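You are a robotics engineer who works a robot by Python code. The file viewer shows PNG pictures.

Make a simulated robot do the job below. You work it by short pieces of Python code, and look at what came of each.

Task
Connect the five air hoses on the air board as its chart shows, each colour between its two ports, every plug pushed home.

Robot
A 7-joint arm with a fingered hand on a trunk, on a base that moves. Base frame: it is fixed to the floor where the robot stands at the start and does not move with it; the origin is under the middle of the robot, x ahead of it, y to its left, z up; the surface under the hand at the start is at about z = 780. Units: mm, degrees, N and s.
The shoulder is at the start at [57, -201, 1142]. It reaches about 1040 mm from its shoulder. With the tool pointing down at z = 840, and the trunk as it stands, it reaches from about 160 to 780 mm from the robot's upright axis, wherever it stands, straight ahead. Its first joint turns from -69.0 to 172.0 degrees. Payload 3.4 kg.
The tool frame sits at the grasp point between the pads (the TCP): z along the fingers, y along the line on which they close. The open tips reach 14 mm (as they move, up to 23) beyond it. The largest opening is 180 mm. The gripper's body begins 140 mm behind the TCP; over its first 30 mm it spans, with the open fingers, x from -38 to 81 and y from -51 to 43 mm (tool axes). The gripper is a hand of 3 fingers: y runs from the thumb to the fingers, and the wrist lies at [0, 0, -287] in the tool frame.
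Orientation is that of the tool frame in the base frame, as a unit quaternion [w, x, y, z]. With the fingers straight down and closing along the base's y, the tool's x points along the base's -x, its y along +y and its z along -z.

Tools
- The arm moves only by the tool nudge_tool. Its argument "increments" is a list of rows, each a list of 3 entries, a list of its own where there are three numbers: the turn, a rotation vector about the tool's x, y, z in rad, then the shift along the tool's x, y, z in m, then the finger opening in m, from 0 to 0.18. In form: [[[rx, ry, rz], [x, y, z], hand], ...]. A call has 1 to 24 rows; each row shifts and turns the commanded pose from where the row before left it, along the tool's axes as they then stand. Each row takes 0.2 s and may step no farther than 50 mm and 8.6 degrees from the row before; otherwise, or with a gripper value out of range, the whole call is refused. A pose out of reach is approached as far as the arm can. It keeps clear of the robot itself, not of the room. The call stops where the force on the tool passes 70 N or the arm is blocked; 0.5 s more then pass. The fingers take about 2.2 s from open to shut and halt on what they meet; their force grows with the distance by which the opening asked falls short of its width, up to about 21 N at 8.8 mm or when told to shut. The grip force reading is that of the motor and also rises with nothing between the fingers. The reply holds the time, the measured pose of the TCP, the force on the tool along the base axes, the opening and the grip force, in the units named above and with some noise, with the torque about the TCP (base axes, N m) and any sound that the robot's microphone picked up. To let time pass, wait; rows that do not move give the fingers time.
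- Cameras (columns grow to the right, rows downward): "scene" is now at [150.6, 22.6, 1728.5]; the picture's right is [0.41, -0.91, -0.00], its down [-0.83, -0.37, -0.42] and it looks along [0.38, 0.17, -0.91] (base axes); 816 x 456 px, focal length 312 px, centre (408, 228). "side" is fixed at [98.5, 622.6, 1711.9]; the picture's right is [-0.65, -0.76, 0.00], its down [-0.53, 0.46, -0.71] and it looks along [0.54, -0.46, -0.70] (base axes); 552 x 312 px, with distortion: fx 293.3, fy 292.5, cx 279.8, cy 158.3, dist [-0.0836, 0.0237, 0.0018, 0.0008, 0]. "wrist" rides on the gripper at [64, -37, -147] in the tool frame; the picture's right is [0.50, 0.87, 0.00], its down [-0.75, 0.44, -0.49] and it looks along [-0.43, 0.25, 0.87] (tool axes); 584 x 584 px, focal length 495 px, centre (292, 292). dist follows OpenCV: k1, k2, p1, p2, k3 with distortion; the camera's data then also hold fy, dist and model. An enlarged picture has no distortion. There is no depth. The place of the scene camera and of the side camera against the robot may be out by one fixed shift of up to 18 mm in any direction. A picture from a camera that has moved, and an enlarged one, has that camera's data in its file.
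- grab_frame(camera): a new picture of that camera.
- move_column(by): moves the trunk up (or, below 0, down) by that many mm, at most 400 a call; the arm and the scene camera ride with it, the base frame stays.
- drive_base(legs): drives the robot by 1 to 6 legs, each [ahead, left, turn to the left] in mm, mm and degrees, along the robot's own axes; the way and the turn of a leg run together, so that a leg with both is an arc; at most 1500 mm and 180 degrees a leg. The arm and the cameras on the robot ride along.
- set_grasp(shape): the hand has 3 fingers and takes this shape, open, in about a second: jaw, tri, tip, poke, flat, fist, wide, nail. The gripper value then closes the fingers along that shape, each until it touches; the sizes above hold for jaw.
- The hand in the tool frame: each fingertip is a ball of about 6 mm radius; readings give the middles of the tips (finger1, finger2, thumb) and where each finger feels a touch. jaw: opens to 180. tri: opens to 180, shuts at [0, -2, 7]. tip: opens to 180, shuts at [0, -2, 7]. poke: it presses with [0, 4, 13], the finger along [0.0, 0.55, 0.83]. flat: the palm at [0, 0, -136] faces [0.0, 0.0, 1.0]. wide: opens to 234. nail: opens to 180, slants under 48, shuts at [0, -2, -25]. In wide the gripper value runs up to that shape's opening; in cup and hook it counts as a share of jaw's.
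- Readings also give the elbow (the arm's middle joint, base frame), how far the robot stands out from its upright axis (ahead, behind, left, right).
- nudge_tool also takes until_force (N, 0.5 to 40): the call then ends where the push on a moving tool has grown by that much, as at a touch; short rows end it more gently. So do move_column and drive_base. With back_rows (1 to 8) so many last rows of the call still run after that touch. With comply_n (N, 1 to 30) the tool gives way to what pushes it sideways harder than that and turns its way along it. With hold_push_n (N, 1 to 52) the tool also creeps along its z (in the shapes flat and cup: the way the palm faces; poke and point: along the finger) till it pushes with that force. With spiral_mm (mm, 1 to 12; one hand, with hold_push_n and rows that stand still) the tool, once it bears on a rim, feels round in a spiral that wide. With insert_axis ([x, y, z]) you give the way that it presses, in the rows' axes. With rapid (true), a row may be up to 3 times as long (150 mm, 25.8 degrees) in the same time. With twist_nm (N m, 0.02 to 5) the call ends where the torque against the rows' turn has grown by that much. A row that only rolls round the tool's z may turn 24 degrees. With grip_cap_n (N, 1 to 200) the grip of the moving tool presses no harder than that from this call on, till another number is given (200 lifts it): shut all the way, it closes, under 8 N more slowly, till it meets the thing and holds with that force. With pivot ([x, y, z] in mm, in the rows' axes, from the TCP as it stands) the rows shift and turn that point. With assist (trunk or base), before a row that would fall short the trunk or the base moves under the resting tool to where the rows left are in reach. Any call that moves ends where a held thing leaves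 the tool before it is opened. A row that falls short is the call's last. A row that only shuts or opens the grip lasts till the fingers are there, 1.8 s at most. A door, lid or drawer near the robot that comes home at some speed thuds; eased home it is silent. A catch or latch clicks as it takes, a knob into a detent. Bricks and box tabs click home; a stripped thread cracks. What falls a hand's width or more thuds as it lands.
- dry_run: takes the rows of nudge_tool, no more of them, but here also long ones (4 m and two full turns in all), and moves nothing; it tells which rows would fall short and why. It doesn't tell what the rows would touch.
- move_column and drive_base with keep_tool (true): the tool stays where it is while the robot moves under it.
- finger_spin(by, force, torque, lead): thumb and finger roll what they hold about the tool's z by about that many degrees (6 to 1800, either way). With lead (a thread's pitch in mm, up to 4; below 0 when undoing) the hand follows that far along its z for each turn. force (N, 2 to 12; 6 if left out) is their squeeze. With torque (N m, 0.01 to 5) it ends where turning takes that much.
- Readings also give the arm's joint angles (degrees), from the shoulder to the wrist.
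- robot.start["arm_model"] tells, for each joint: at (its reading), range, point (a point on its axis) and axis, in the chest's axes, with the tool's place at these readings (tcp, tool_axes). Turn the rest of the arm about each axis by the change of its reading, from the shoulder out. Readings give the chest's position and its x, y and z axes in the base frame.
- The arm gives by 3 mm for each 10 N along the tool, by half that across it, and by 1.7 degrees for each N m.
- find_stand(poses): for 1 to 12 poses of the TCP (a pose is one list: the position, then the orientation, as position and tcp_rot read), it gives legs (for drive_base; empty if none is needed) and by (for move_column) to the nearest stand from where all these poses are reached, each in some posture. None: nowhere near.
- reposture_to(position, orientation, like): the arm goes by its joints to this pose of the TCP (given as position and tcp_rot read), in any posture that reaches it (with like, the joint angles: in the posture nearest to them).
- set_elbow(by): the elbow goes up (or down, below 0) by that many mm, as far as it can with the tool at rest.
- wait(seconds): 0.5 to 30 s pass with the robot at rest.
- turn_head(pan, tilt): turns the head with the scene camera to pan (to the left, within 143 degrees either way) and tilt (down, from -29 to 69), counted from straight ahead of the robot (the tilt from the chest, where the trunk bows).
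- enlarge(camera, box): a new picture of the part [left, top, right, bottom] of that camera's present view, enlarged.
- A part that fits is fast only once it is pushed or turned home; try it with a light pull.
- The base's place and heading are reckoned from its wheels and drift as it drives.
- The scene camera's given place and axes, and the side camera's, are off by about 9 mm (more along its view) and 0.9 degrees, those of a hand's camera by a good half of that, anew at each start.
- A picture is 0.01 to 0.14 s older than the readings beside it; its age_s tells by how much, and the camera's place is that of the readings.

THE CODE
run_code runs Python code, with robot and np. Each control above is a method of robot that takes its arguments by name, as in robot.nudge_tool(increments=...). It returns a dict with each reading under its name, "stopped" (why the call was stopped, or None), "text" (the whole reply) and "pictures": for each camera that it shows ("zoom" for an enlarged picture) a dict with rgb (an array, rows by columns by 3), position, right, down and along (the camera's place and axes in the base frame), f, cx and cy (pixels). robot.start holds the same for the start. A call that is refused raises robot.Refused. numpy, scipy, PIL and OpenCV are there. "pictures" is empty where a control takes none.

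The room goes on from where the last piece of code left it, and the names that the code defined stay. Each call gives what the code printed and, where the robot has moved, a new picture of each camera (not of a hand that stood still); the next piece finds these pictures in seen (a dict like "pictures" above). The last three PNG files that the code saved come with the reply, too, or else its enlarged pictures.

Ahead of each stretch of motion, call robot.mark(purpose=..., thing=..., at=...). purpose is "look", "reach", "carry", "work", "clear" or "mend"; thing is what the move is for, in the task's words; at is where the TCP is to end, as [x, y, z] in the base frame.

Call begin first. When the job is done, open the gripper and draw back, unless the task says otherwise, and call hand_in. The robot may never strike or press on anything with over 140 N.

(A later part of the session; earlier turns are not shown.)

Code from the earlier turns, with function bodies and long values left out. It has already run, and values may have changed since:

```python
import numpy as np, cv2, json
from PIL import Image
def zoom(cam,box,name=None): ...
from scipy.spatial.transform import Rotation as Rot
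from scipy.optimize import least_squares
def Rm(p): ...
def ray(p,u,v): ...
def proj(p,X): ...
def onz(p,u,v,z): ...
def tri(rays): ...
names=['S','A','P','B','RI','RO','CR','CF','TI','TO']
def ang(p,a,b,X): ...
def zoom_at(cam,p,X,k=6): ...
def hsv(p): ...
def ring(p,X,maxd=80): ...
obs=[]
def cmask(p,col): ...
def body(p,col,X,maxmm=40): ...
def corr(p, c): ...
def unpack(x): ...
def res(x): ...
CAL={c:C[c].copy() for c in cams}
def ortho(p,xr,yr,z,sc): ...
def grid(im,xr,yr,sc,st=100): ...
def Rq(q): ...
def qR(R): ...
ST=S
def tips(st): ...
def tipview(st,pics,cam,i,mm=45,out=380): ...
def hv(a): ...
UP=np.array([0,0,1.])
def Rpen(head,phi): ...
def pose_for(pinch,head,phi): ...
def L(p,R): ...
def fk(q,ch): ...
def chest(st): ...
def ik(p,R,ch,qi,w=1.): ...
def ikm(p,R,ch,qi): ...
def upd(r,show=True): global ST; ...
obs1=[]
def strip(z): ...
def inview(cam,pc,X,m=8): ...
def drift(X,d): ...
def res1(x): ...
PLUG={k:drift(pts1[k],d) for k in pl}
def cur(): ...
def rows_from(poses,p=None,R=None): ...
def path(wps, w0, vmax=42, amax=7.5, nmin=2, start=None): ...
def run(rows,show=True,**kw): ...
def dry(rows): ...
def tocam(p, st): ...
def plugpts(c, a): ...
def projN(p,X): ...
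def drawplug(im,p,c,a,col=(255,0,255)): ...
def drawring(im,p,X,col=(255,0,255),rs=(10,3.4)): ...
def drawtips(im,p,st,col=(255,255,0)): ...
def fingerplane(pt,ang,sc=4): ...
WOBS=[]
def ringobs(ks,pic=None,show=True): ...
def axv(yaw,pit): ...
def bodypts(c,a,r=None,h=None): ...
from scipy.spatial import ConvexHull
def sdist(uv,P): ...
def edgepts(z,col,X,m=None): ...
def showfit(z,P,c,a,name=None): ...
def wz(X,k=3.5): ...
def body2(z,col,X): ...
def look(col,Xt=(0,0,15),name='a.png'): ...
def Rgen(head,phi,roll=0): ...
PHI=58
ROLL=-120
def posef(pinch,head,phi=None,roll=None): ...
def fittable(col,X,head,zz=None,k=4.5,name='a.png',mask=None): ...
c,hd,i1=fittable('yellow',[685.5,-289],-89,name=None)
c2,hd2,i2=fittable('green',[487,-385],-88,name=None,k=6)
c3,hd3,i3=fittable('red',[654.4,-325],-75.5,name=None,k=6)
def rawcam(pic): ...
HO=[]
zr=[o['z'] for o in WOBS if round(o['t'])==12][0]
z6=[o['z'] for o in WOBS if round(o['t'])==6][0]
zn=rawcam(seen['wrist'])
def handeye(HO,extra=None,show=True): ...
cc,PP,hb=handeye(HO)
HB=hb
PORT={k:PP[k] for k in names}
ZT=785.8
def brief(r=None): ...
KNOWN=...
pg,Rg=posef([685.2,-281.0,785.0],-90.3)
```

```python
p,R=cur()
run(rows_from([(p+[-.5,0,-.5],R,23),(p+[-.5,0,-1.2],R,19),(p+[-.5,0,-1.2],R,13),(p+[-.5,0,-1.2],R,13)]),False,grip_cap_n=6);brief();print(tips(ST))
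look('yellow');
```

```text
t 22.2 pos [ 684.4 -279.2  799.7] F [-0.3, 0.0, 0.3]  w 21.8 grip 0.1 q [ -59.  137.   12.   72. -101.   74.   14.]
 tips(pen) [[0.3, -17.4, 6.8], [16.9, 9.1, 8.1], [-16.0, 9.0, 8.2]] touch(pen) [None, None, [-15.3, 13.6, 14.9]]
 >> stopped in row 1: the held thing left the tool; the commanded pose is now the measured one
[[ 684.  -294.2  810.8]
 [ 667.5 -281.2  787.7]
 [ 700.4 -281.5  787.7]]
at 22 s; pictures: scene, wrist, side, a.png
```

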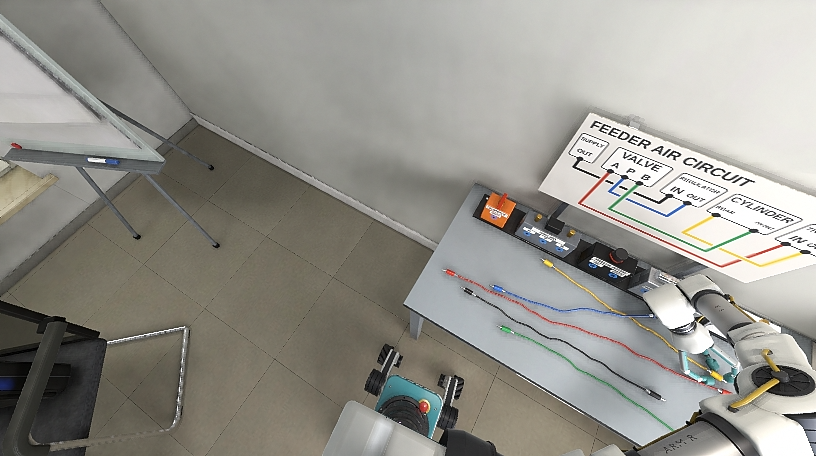

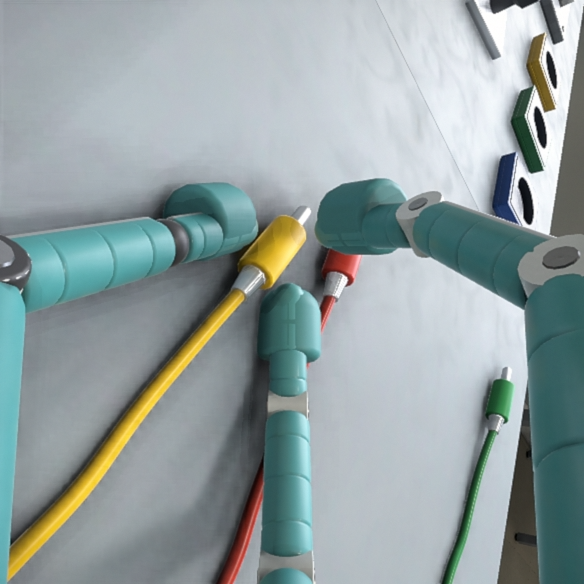

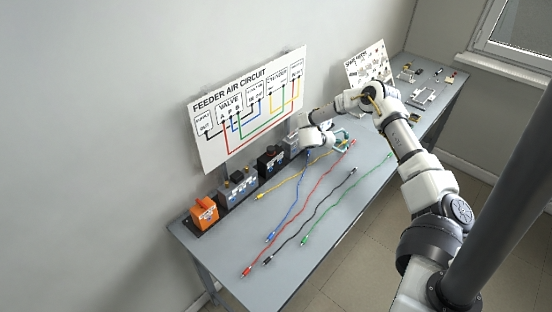

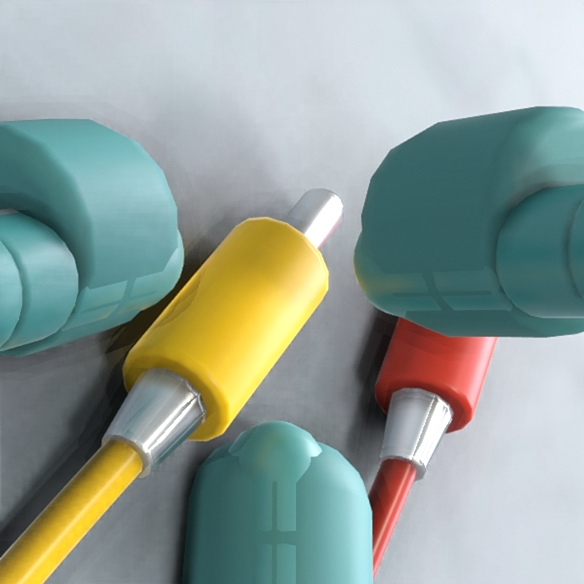

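```python
p,R=cur()
run(rows_from([(p+[.7,0,0],R,13),(p+[.7,0,0],R,13),(p+[.7,0,0],R,13)]),False,grip_cap_n=6);brief();print(tips(ST))
look('yellow');
```

```text
t 23.4 pos [ 685.6 -277.7  798.8] F [0.2, 0.3, -0.5] [-0.04, -0.28, 0.26] w 16.0 grip 5.9 q [ -59.  137.   12.   72. -101.   74.   14.]
 tips(pen) [[-0.4, -6.1, 4.2], [10.5, 4.8, 5.5], [-9.9, 5.7, 5.8]] touch(pen) [[-0.3, -1.5, 7.3], [6.7, 5.6, 6.3], [-6.4, 6.1, 6.5]]
[[ 686.  -284.5  801.8]
 [ 675.1 -279.8  791.8]
 [ 695.4 -279.7  790.9]]
at 23 s; pictures: scene, wrist, side, a.png
```

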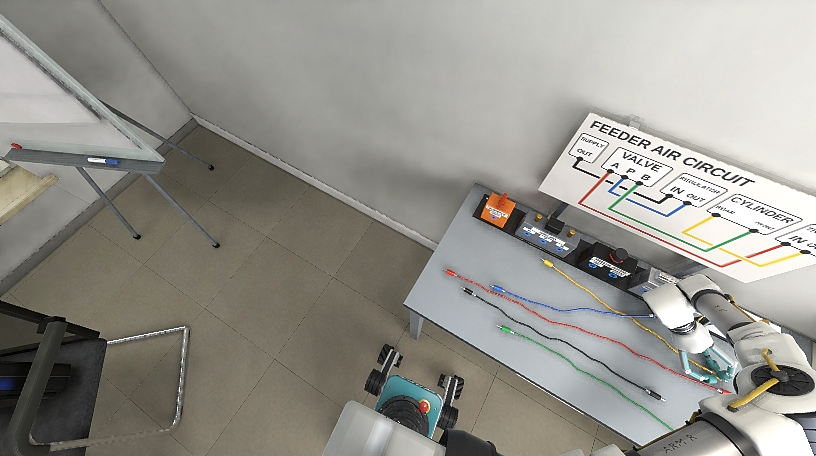

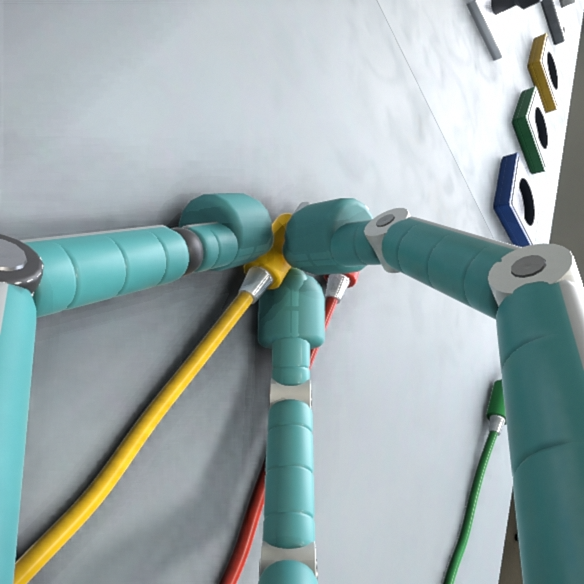

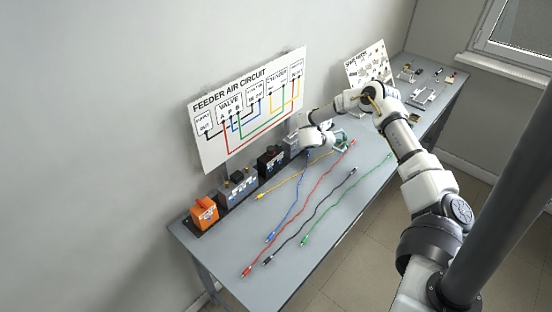

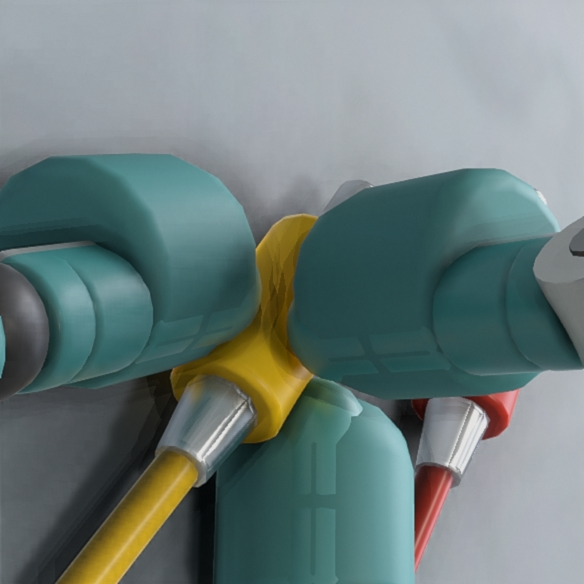

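```python
robot.mark(purpose='carry',thing='yellow hose plug',at=[float(a) for a in PORT['TO']-20*hv(HB)])
p,R=cur()
run(rows_from([(p+4*UP,R,11),(p+12*UP,R,11),(p+24*UP,R,11),(p+34*UP,R,11)]),False,grip_cap_n=6);brief();print(tips(ST))
look('yellow');
Image.fromarray(zoom('side',[315,115,365,150])['rgb']).save('c.png')
Image.fromarray(zoom('scene',[670,330,750,390])['rgb']).save('b.png')
```

```text
t 24.7 pos [ 684.5 -277.7  831.3] F [0.5, 1.0, 0.2]  w 16.0 grip 6.2 q [ -54.  136.   10.   74. -101.   76.   12.]
 tips(pen) [[0.6, -4.7, 4.4], [9.7, 5.5, 6.1], [-11.4, 7.1, 6.1]] touch(pen) [[0.7, -0.4, 7.0], [7.3, 6.6, 6.3], [-7.1, 6.4, 7.5]]
[[ 683.9 -283.9  833. ]
 [ 674.7 -279.9  823.4]
 [ 695.8 -279.1  822. ]]
at 25 s; pictures: scene, wrist, side, a.png, c.png, b.png
```

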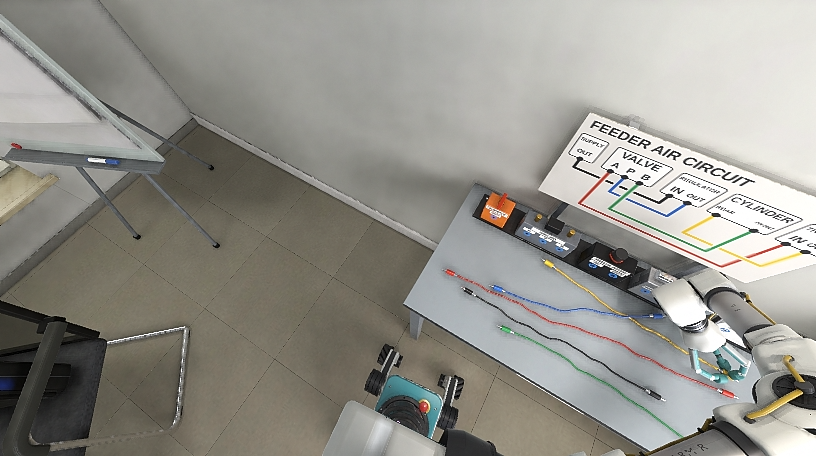

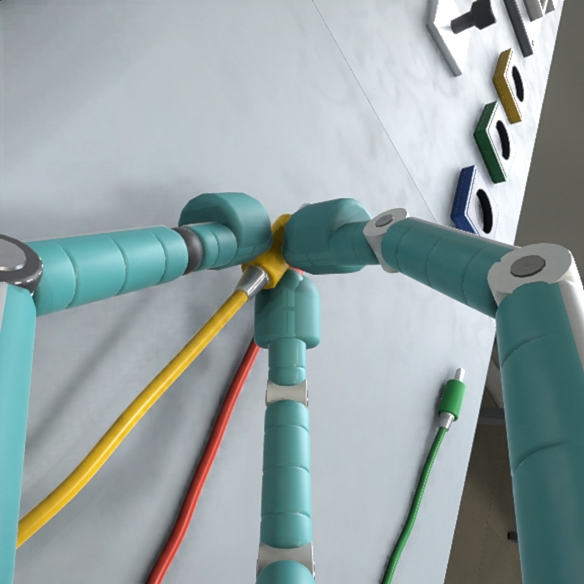

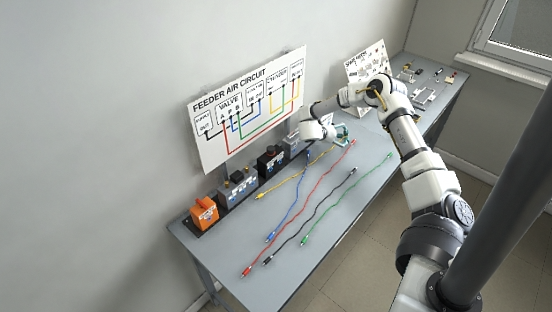

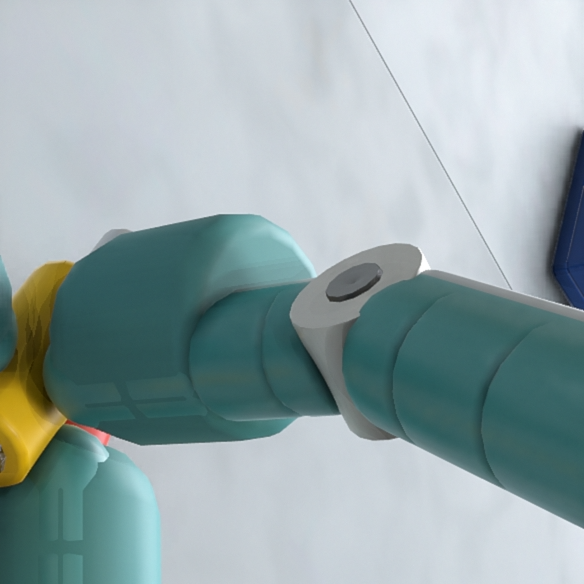

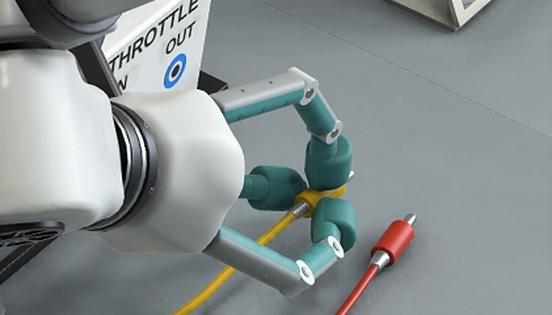

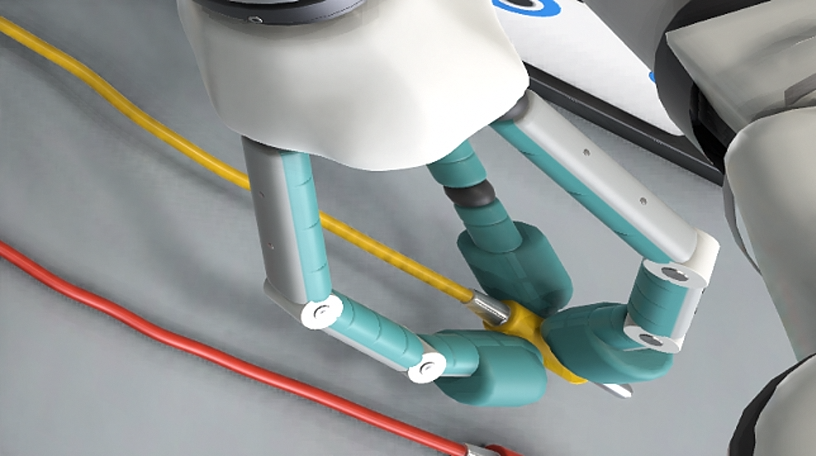

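```python
PROF=dict(body=[(13.4,6.4),(12.8,7),(-12.8,7),(-13.4,6.4)],stem=[(13.4,3),(26,3),(27.6,1.6)],crimp=[(-13.4,4.7),(-23.3,3.3)])
def plugpts(c,a,n=48):
    e1=np.cross(a,[0.13,0.21,1.]);e1/=np.linalg.norm(e1);e2=np.cross(a,e1);th=np.linspace(0,2*np.pi,n,endpoint=False)
    ci=np.outer(np.cos(th),e1)+np.outer(np.sin(th),e2)
    return {k:np.vstack([c+s*a+r*ci for s,r in v]) for k,v in PROF.items()}
def occl(z,s_,grow=1.0):
    h=hsv(z).astype(int);teal=((h[...,0]>80)&(h[...,0]<99)&(h[...,1]>55)).astype(np.uint8)
    k=max(3,int(1.5*s_)|1);teal=cv2.morphologyEx(teal,cv2.MORPH_OPEN,np.ones((k,k),np.uint8));k=max(3,int(2*grow*s_)|1)
    return cv2.dilate(teal,cv2.getStructuringElement(cv2.MORPH_ELLIPSE,(k,k)))
def findedges(z,c,a,rng_mm,off=(0,0)):
    s_=z['f']/(Rm(z)@(c-z['position']))[2]
    if 'lab' not in z:
        z['lab']=cv2.GaussianBlur(cv2.cvtColor(np.ascontiguousarray(z['rgb']),cv2.COLOR_RGB2LAB).astype(np.float32),(0,0),.9)*np.float32([.6,1.3,1.3]);z['occ']=occl(z,s_,.5)
    U={k:projN(z,X)+off for k,X in plugpts(c,a).items()};out={}
    behind=(z['position']-c)@a<0;front={'body':['crimp'] if behind else ['stem'],'stem':['body'] if behind else [],'crimp':[] if behind else ['body']}
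    for k,uv in U.items():
        V=uv[ConvexHull(uv).vertices];V2=np.vstack([V,V[:1]]);ds=np.linalg.norm(np.diff(V2,axis=0),axis=1);cs=np.r_[0,np.cumsum(ds)]
        t=np.arange(0,cs[-1],max(1.5,.35*s_));Q=np.c_[np.interp(t,cs,V2[:,0]),np.interp(t,cs,V2[:,1])];i=np.searchsorted(cs,t,'right')-1
        T=np.diff(V2,axis=0)[i]/ds[i][:,None];N=np.c_[T[:,1],-T[:,0]];ok=np.ones(len(Q),bool)
        for o in front[k]:ok&=sdist(U[o],Q)>.6*s_
        if k=='crimp': ok&=(Q-proj(z,c-23.3*a)-off)@((proj(z,c-30*a)-proj(z,c))/np.linalg.norm(proj(z,c-30*a)-proj(z,c)))<1.0*s_
        Q,N=Q[ok],N[ok]
        if not len(Q):continue
        r=np.arange(-rng_mm*s_-1,rng_mm*s_+1.01,.5);G=(Q[:,None]+N[:,None]*r[None,:,None]-.5).astype(np.float32)
        I=cv2.remap(z['lab'],G[...,0],G[...,1],cv2.INTER_LINEAR,borderMode=cv2.BORDER_REPLICATE);O=cv2.remap(z['occ'],G[...,0],G[...,1],cv2.INTER_NEAREST,borderValue=1)
        g=np.linalg.norm(I[:,2:]-I[:,:-2],axis=2)*np.exp(-.5*(r[1:-1]/(rng_mm*s_+1))**2);j=g.argmax(1);ii=np.arange(len(Q))
        inner=O[ii,np.maximum(j+1-int(2*.7*s_),0)]
        good=(g[ii,j]>2.5)&(j>0)&(j<g.shape[1]-1)&(inner==0)&((O[ii,j+1]==0)|(k!='x')&(inner==0)&(O[:,len(r)//2]==0))
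        out[k]=(Q+N*r[j+1][:,None])[good]
    return out,s_
def edgefit(zs,par,x0,prior,rngs=(2.,1.2,.7,.5),wts=None):
    # zs: list of cameras; cameras after the first get a free image offset
    x=np.r_[x0,np.concatenate([z.get('off',np.zeros(2)) for z in zs[1:]]+[np.zeros(0)])];n=len(x0)
    offs=lambda x:[np.zeros(2)]+[x[n+2*i:n+2*i+2] for i in range(len(zs)-1)]
    for rg in rngs:
        c,a=par(x[:n]);E=[findedges(z,c,a,rg,o) for z,o in zip(zs,offs(x))]
        def f(x):
            c,a=par(x[:n]);M=plugpts(c,a);r=[]
            for z,o,(e,s_) in zip(zs,offs(x),E):
                for k,P in e.items():
                    if len(P):r.append(sdist(projN(z,M[k])+o,P)/max(.15*s_,.5)*(1 if k=='body' else .8))
            return np.r_[np.concatenate(r)*1.,0]
        def ff(x):
            r=f(x);r=np.sign(r)*np.sqrt(np.log1p(r*r))*.35;return np.r_[r,prior(x[:n])]
        s=least_squares(ff,x,diff_step=None,x_scale=1.,max_nfev=25);x=s.x
    c,a=par(x[:n]);ims=[]
    for z,o,(e,s_) in zip(zs,offs(x),E):
        q=dict(z);q['cx']=z['cx']+o[0];q['cy']=z['cy']+o[1];im=np.ascontiguousarray(z['rgb']).copy();drawplug(im,q,c,a)
        for P in e.values():
            for u in P.astype(int):
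                if 0<=u[1]<im.shape[0] and 0<=u[0]<im.shape[1]:cv2.circle(im,(int(u[0]),int(u[1])),1,(0,255,255),-1)
        ims.append(im)
    return x[:n],np.sqrt(np.diag(np.linalg.pinv(s.jac.T@s.jac)))[:n],ims
# level plug frame of the hand: origin TCP, axes forward, left, up for a plug picked lying level
def plugframe(st=None):
    st=st or ST;R=Rq(st['tcp_rot']);return np.array(st['position']),R@Rgen(0,PHI,ROLL).T
def inhand(x0=None,extra=(),name='a.png',rngs=(2.,1.2,.7,.5)):
    z=corr(zoom('wrist',[218,185,338,305]),CAL['wrist']);st=ST;p,F=plugframe(st)
    # use the picture's own pose so that reading noise does not enter
    par=lambda x:(p+F@x[:3],F@axv(x[3],x[4]))
    T=np.array([F.T@Rq(st['tcp_rot'])@np.array(t) for t in st['touch'] if isinstance(t,(list,tuple))]);T=T[np.abs(T[:,1]-T[:,1].mean())>3]
    pin=T.mean(0)
    def prior(x):
        a=axv(x[3],x[4]);v=pin-x[:3];v=v-(v@a)*a;return np.r_[v[1]/.7,v[2]/2.,x[3]/4,x[4]/8]
    if x0 is None:x0=np.r_[pin+[7.5,0,-.5],0,0]
    x,sd_,ims=edgefit([z]+list(extra),par,np.array(x0,float),prior,rngs)
    tip=x[:3]+27.6*axv(x[3],x[4]);print('in hand: centre',x[:3],'yaw %.1f pitch %.1f'%(x[3],x[4]),'sd',sd_,'tip',tip,'pinch',pin)
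    if name:Image.fromarray(np.hstack([np.ascontiguousarray(z['rgb'])]+[cv2.resize(i,(i.shape[1]*584//i.shape[0],584)) for i in ims])).save(name)
    return x
xh=inhand()
```

```text
in hand: centre [  9.5  -0.9 -10.5] yaw 0.7 pitch 0.8 sd [0.8 0.4 0.8 0.5 0.9] tip [ 37.1  -0.5 -10.1] pinch [ 2.4 -0.1 -9.2]
at 25 s; pictures: a.png
```

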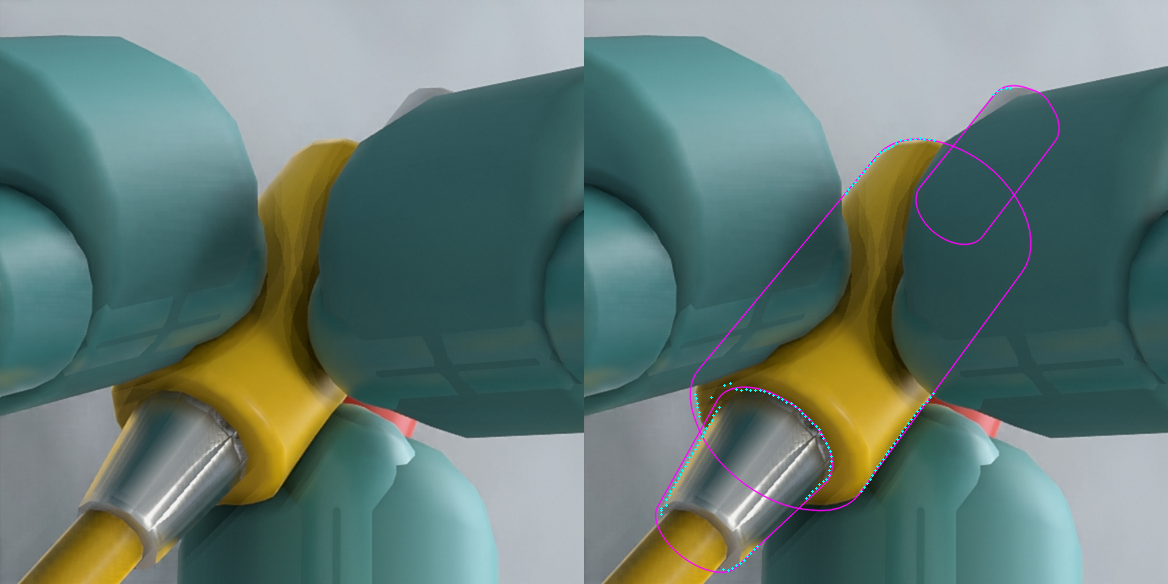

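```python
def rotfor(xh,head=None):
    # tool rotation that makes the held plug level and along the port's axis
    head=HB if head is None else head
    A=Rot.from_euler('ZY',[xh[3],-xh[4]],degrees=True).as_matrix()
    F=Rot.from_euler('z',head,degrees=True).as_matrix()@A.T
    return F,F@Rgen(0,PHI,ROLL)
def insertpose(X,xh,gap):
    F,R=rotfor(xh);tip=xh[:3]+27.6*axv(xh[3],xh[4]);return X-gap*hv(HB)-F@tip,R
pi,Ri=insertpose(PORT['TO'],xh,36)
p,R=cur()
rows=path([(p+[8,-12,12],Rgen(-50,PHI),11),(pi,Ri,11)],11)
dry(rows);print(pi)
rows2=path([(p+[8,-12,12],Rgen(-50,PHI),11),(pi,Ri,11),(*insertpose(PORT['TO'],xh,-15),11)],11);dry(rows2)
```

```text
35 would fall short: row 20, 21, 22, 23, 24 (row 20: joint 2, 5 at its end (1 is at the shoulder); short by 2.0 mm and 7.0 degrees; another posture of the arm reaches the last pose; with assist the robot looks for a place from which the rows are in reach)
fingertips at the last pose, as now bent (base frame): [[709.0, -306.0, 845.0], [708.0, -300.0, 830.0], [718.0, -292.0, 849.0]]
[ 727.8 -309.1  838.5]
36 would fall short: row 19, 20, 21, 22, 23, 24 (row 19: joint 2, 5 at its end (1 is at the shoulder); short by 1.0 mm and 3.0 degrees; another posture of the arm reaches the last pose; with assist the robot looks for a place from which the rows are in reach)
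fingertips at the last pose, as now bent (base frame): [[703.0, -308.0, 843.0], [703.0, -303.0, 829.0], [712.0, -295.0, 847.0]]
at 25 s; pictures: scene, wrist, side
```

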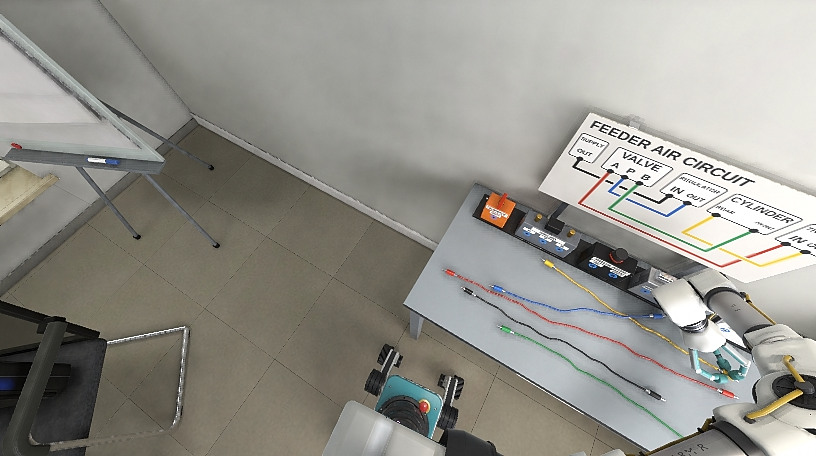

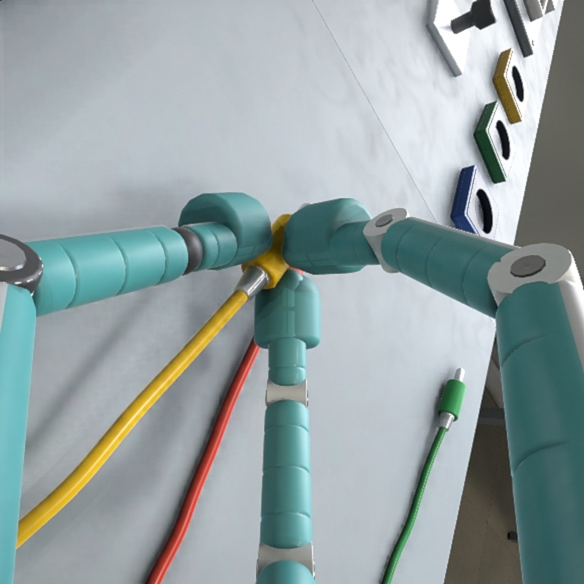

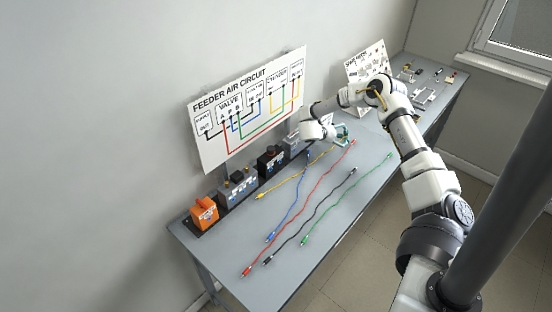

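```python
def RH(head,phi=None): return Rgen(head,PHI if phi is None else phi,ROLL)
rows=path([(p+[8,-12,12],RH(-50),11),(pi,Ri,11)],11)
dry(rows)
rows2=path([(p+[8,-12,12],RH(-50),11),(pi,Ri,11),(*insertpose(PORT['TO'],xh,-15),11)],11);dry(rows2)
```

```text
14 every row is in reach
fingertips at the last pose, as now bent (base frame): [[734.0, -309.0, 842.0], [731.0, -320.0, 831.0], [728.0, -298.0, 831.0]]
15 every row is in reach
fingertips at the last pose, as now bent (base frame): [[785.0, -303.0, 842.0], [781.0, -314.0, 831.0], [779.0, -292.0, 831.0]]
at 25 s; pictures: scene, wrist, side
```

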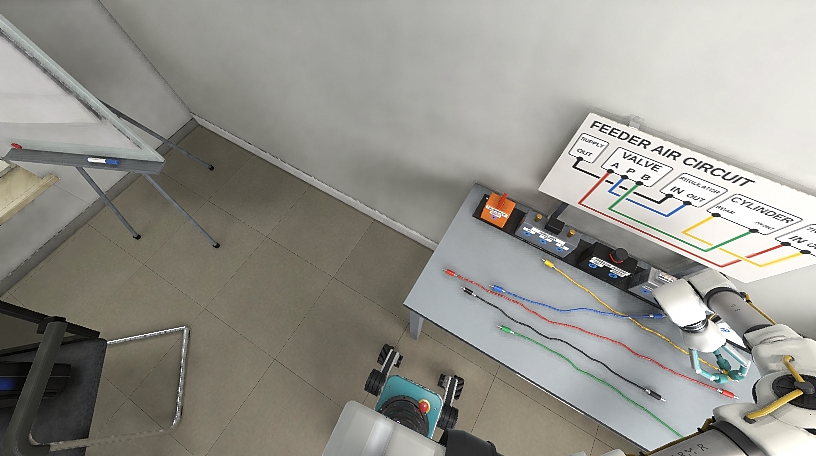

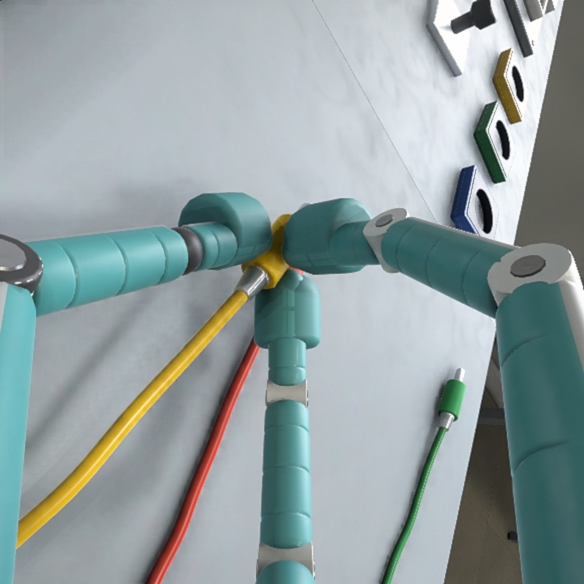

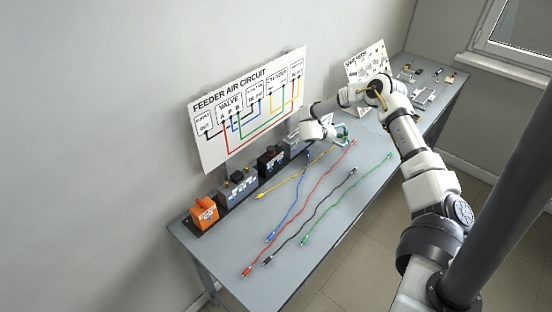

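```python
def fresh(cam='wrist'):
    pc=ST.get('pictures',{})
    return pc[cam] if cam in pc else robot.grab_frame(camera=cam)['pictures'][cam]
def wz(X,k=3.5): return corr(zoom_at('wrist',corr(fresh(),CAL['wrist']),X,k),CAL['wrist'])
run(rows,False);brief();print(pi,list(ST['pictures']))
ro=ringobs(names,fresh())
xh=inhand(xh)
```

```text
t 28.4 pos [ 727.1 -309.5  840. ] F [0.6, 0.4, 0.1]  w 15.5 grip 2.9 q [  24.  107.  -53.   85. -164.  -12.  -31.]
 tips(pen) [[-0.3, -8.3, 5.3], [11.2, 7.4, 6.3], [-11.4, 6.6, 6.7]] touch(pen) [None, [6.1, 7.7, 8.0], [-7.2, 7.9, 6.5]]
[ 727.8 -309.1  838.5] []
TI left,up,radius [1.3, -0.03, 10.47] inl 1.00 D 213
TO left,up,radius [1.19, -0.04, 10.44] inl 1.00 D 222
in hand: centre [  8.8   0.6 -10.4] yaw 0.3 pitch -0.0 sd [2.  0.7 1.7 3.2 6.6] tip [ 36.4   0.8 -10.4] pinch [  2.    0.6 -10.4]
at 29 s; pictures: scene, wrist, side, a.png
```

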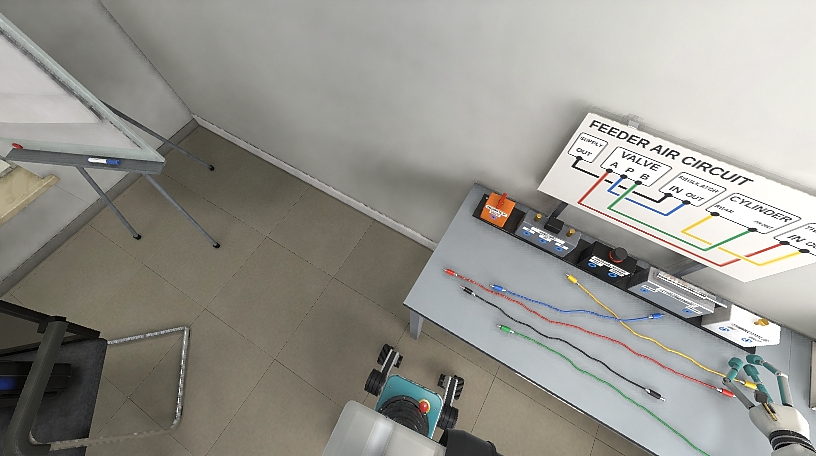

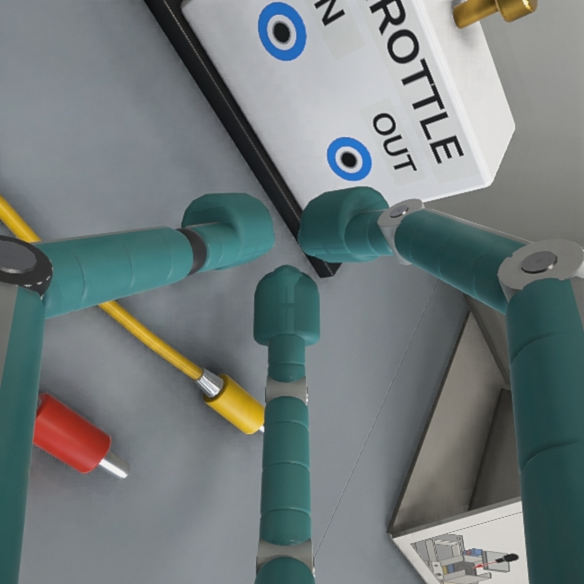

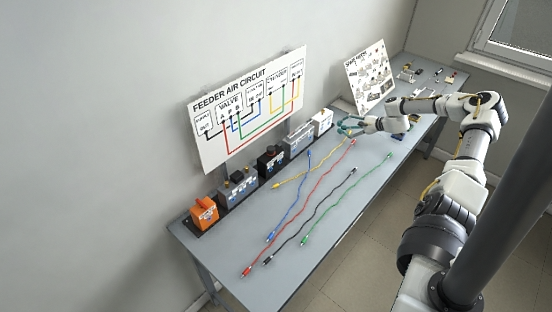

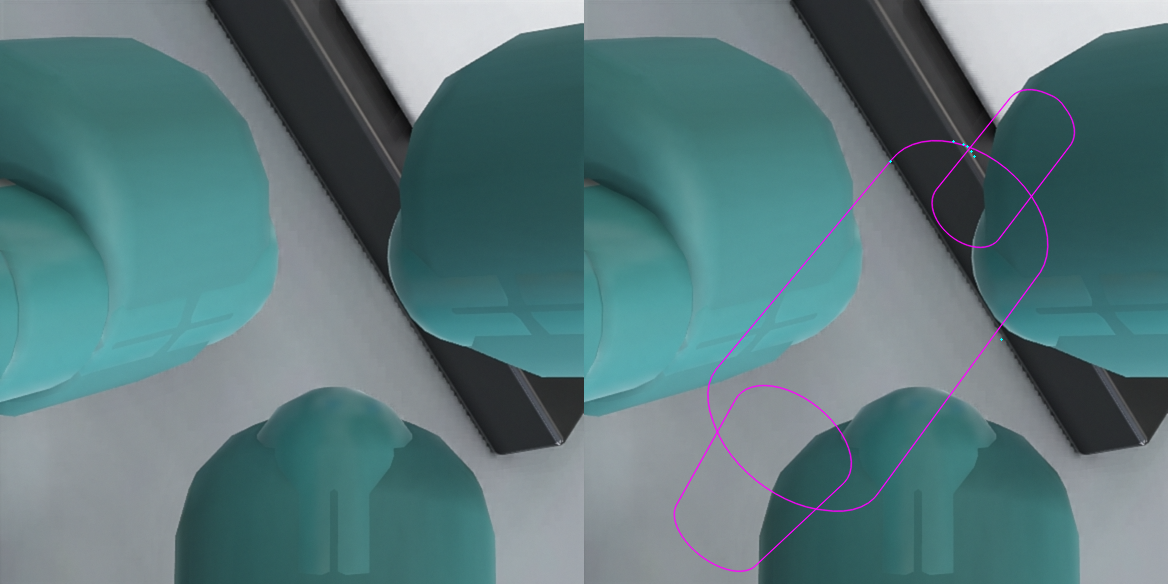

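```python
ZT=786.3
def ontable(X,head,k=4.5,name='a.png',rngs=(4.,2.5,1.2,.7,.5),z=None):
    z=z or wz(np.array([X[0],X[1],ZT]),k)
    x,sd_,ims=edgefit([z],lambda x:(x[:3],axv(x[3],0)),np.array([X[0],X[1],ZT,head]),lambda x:np.r_[(x[2]-ZT)/.4],rngs)
    print('on bench',x,'sd',sd_)
    if name:Image.fromarray(ims[0]).save(name)
    return x
pw=corr(seen['wrist'],CAL['wrist']);A,B=onz(pw,235,405,ZT),onz(pw,207,379,ZT);hd=np.degrees(np.arctan2(*(A-B)[1::-1]));print(A,B,hd)
xy=ontable(A,hd)
def topview(name='o.png',xr=(380,860),yr=(-480,540),sc=1.15,box=[420,170,816,456]):
    z=corr(zoom('scene',box),CAL['scene']);Image.fromarray(grid(ortho(z,xr,yr,784,sc),xr,yr,sc)).save(name)
topview()
```

```text
[ 712.9 -362.   786.3] [ 708.7 -344.   786.3] -76.68141449024442
on bench [ 713.5 -362.1  785.9  -73.5] sd [0.2 0.2 0.3 0.2]
at 29 s; pictures: a.png, o.png
```

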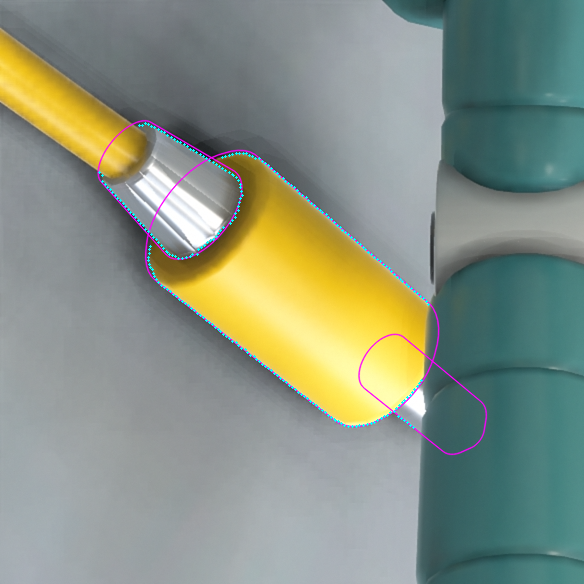

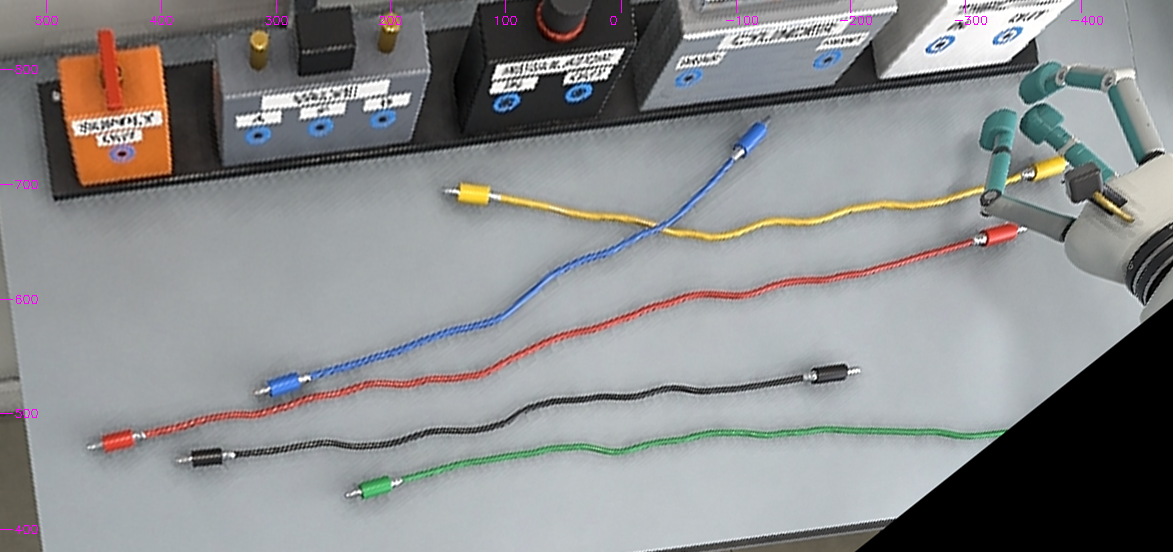

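```python
ptn=tocam(corr(seen['wrist'],CAL['wrist']),ST);n=np.array([.5,-.866,0])
for uv in [(426,200),(572,252),(409,209),(545,263)]:
    o,dv=ray(ptn,*uv);X=o+dv*(7-o@n)/(dv@n);print('joint r,z',round(X@[.866,.5,0],1),round(X[2],1))
def fingers(p,R,w):
    r=6+w/2;ch_=[(r,7),(47+.55*(r-20),-16+.3*(r-20)),(63+.2*(r-20),-67),(36,-140)]
    return [np.array([p+R@(hv(a)*q+UP*z) for q,z in ch_]) for a in (30,150,-90)]
def dense(Q,st=2.): return np.vstack([np.linspace(a,b,max(2,int(np.linalg.norm(b-a)/st))) for a,b in zip(Q[:-1],Q[1:])])
def plugcloud(c,hd):
    s=np.arange(-40,28.);r=np.where(s>13.4,3,np.where(s>-13.4,7,np.where(s>-23,4.3,2.5)));return np.array([c[0],c[1],ZT])+np.outer(s,hv(hd)),r
def clear(p,R,w,cloud):
    Q,r=cloud;return [round(float((np.linalg.norm(dense(f)[:,None]-Q[None],axis=2)-r[None]).min()-6.5),1) for f in fingers(p,R,w)]
redc=plugcloud(PLUG['redR'],-75.5);yel=plugcloud(xy,xy[3])
for phi in (58,52,48):
    for hd in (-73.5,-82,-88,-93):
        p_,R_=posef(np.r_[xy[:2],788]-6*hv(xy[3]),hd,phi);print(phi,hd,'red',clear(p_,R_,28,redc),'yellow',clear(p_,R_,28,yel),'joint over bench',round(fingers(p_,R_,28)[1][1][2]-6.5-779.5,1))
```

```text
joint r,z 45.1 -20.3
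joint r,z 59.7 -68.2
joint r,z 40.2 -20.5
joint r,z 55.2 -67.9
58 -73.5 red [52.8, -9.5, 54.9] yellow [12.2, 3.8, 3.8] joint over bench 1.3
58 -82 red [51.2, -6.3, 55.8] yellow [12.3, 3.4, 3.9] joint over bench 1.3
58 -88 red [50.1, -2.5, 56.3] yellow [12.5, 2.9, 3.6] joint over bench 1.3
58 -93 red [49.0, 0.8, 56.5] yellow [12.7, 2.3, 3.3] joint over bench 1.3
52 -73.5 red [53.6, -6.2, 54.9] yellow [10.6, 3.8, 3.8] joint over bench 4.3
52 -82 red [51.8, -5.0, 55.8] yellow [10.7, 3.4, 3.9] joint over bench 4.3
52 -88 red [50.4, -1.8, 56.2] yellow [10.9, 2.9, 3.7] joint over bench 4.3
52 -93 red [49.2, 1.3, 56.5] yellow [11.2, 2.3, 3.4] joint over bench 4.3
48 -73.5 red [54.1, -4.1, 54.9] yellow [9.3, 3.8, 3.8] joint over bench 6.2
48 -82 red [52.1, -3.9, 55.8] yellow [9.5, 3.4, 3.9] joint over bench 6.2
48 -88 red [50.6, -1.1, 56.2] yellow [9.8, 2.9, 3.7] joint over bench 6.2
48 -93 red [49.3, 1.9, 56.5] yellow [10.2, 2.3, 3.4] joint over bench 6.2
at 29 s; pictures: none, as the robot has not moved
```

```python
def fingers(p,R,w):
    r=6+w/2;ch_=[(r,7),(45+.62*(r-20),-20),(60+.5*(r-20),-68),(36,-140)]
    return [np.array([p+R@(hv(a)*q+UP*z) for q,z in ch_]) for a in (30,150,-90)]
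PHI=52
pg,Rg=posef(np.r_[xy[:2],788]-5.5*hv(xy[3]),-89);print(clear(pg,Rg,28,redc))
pre=pg-18*Rg[:,2]+14*UP
p,R=cur()
rows=path([(p+[-14,-14,6],RH(-40,55),24),(pre,Rg,28)],11)
dry(rows);dry(path([(p+[-14,-14,6],RH(-40,55),24),(pre,Rg,28),(pg,Rg,28)],11))
```

```text
[50.5, 2.2, 56.5]
13 every row is in reach
fingertips at the last pose, as now bent (base frame): [[713.0, -354.0, 829.0], [703.0, -344.0, 815.0], [723.0, -343.0, 815.0]]
14 every row is in reach
fingertips at the last pose, as now bent (base frame): [[713.0, -369.0, 804.0], [703.0, -358.0, 791.0], [723.0, -358.0, 790.0]]
at 29 s; pictures: scene, wrist, side
```

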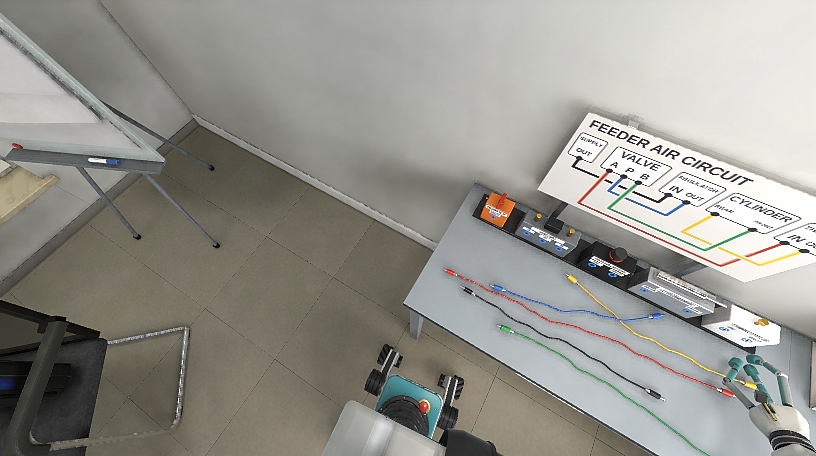

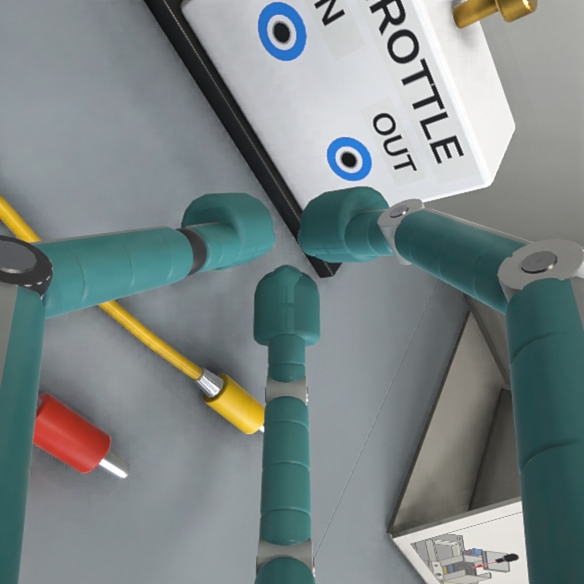

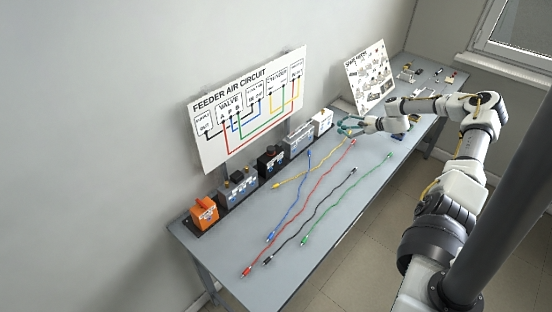

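```python
robot.mark(purpose='mend',thing='yellow hose plug',at=[float(a) for a in pg])
run(rows,False,grip_cap_n=200);brief();print(pre)
xy2=ontable(xy,xy[3],rngs=(2.5,1.2,.7,.5))
```

```text
t 32.4 pos [ 712.3 -341.5  823.6] F [0.3, -0.3, -0.5]  w 28.4 grip 0.0 q [  55.   67.  -42.   71. -160.  100.  -26.]
 tips(pen) [[-0.5, -20.8, 7.3], [17.2, 9.4, 5.7], [-18.5, 10.3, 7.0]] touch(pen) []
[ 711.7 -341.6  824. ]
on bench [ 714.4 -362.1  786.   -73.8] sd [0.1 0.3 0.4 0.3]
at 32 s; pictures: scene, wrist, side, a.png
```

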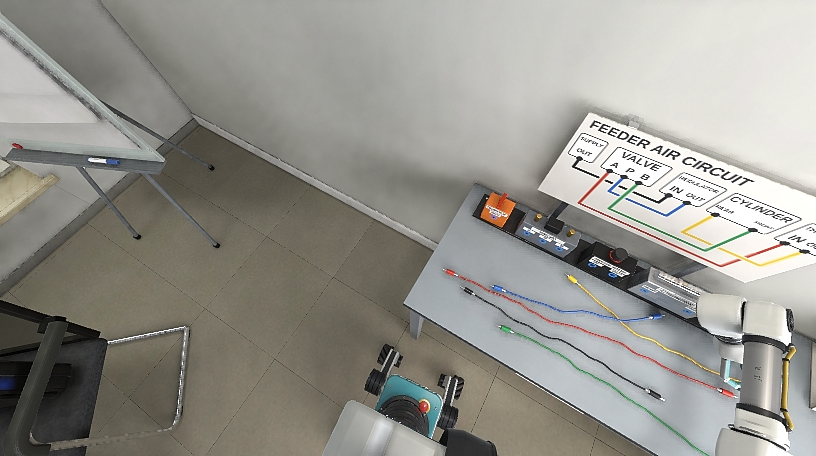

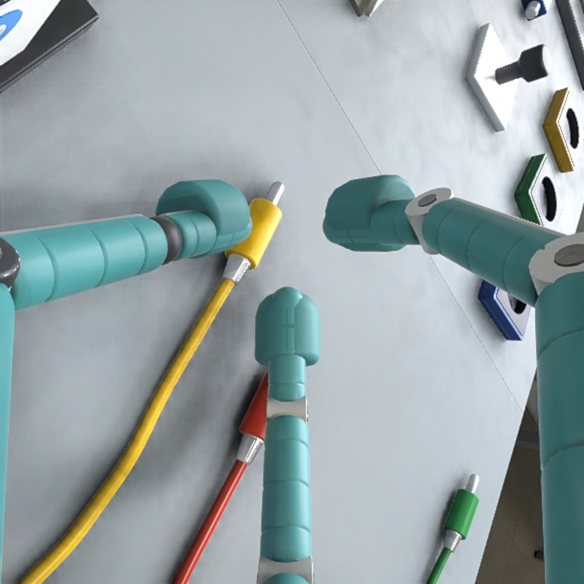

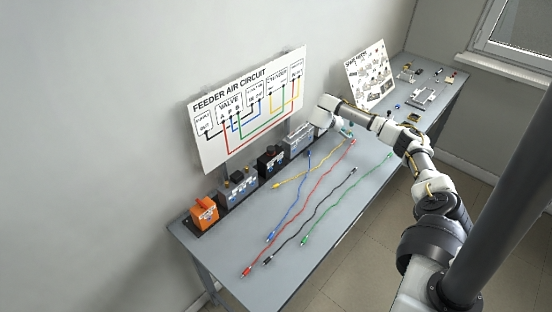

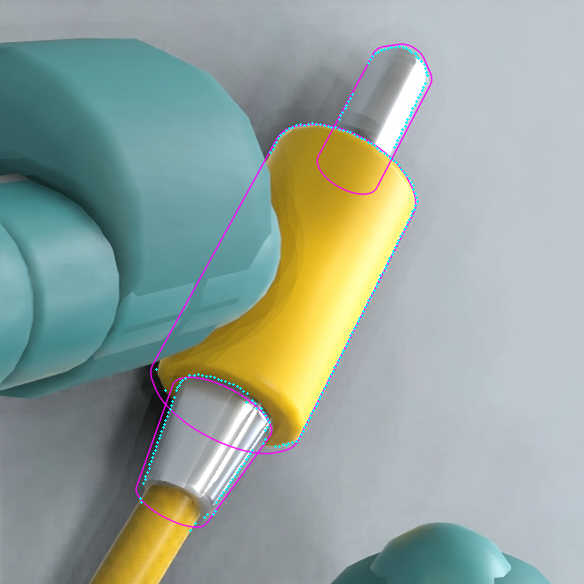

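```python
for i in range(4):
    r=robot.grab_frame(camera='wrist');pc=r['pictures']['wrist'];print([k for k in r if k not in('pictures','text','stopped')],r.get('position'),pc['position'],tocam(pc,ST)['position'])
print(r['text'])
```

```text
['taken'] None [ 775.2 -246.9  941.5] [  63.1  -37.9 -146.2]
['taken'] None [ 775.2 -246.9  941.5] [  63.1  -37.9 -146.2]
['taken'] None [ 775.2 -246.9  941.5] [  63.1  -37.9 -146.2]
['taken'] None [ 775.2 -246.9  941.5] [  63.1  -37.9 -146.2]
taken
at 32 s; pictures: none, as the robot has not moved
```

```python
s_=.4937;c_=np.sqrt(1-s_*s_);RC=np.array([[.5,.8660254,0],[-.8660254*c_,.5*c_,-s_],[-.8660254*s_,.5*s_,c_]]);PC=np.array([64.,-37,-147])
def fresh(cam='wrist'): return robot.grab_frame(camera=cam)['pictures'][cam]
def cur():
    pc=fresh();R=Rm(pc).T@RC;return np.array(pc['position'])-R@PC,R
def plugframe(st=None):
    p,R=cur();return p,R@Rgen(0,PHI,ROLL).T
p,R=cur();print(p,ST['position'],np.degrees(Rot.from_matrix(R.T@Rq(ST['tcp_rot'])).as_rotvec()))
pg,Rg=posef(np.r_[xy2[:2],788.0]-6.0*hv(xy2[3]),-89);h=hv(-89)
run(rows_from([(pg+17*UP-8*h,Rg,28),(pg+8*UP-2*h,Rg,28),(pg+3*UP,Rg,28),(pg+1.2*UP,Rg,24),(pg,Rg,20.5),(pg,Rg,16.5),(pg,Rg,16.5)]),False);brief();print(pg,cur()[0])
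Image.fromarray(zoom('wrist',[218,185,338,305])['rgb']).save('a.png')
```

```text
[ 713.  -341.5  822.1] [712.3, -341.5, 823.6] [-0.2 -0.   0.1]
t 34.7 pos [ 713.1 -356.2  802. ] F [-0.8, 0.8, 0.9] [-0.11, 0.17, 0.68] w 14.6 grip 0.9 q [  59.   67.  -51.   66. -156.   95.  -23.]
 tips(pen) [[-0.4, -8.5, 5.9], [10.3, 4.8, 5.8], [-11.8, 7.0, 6.5]] touch(pen) [None, [5.6, 7.1, 6.5], [-5.9, 7.0, 9.1]]
[ 712.7 -355.3  798.9] [ 712.8 -355.8  799.5]
at 35 s; pictures: scene, wrist, side, a.png
```

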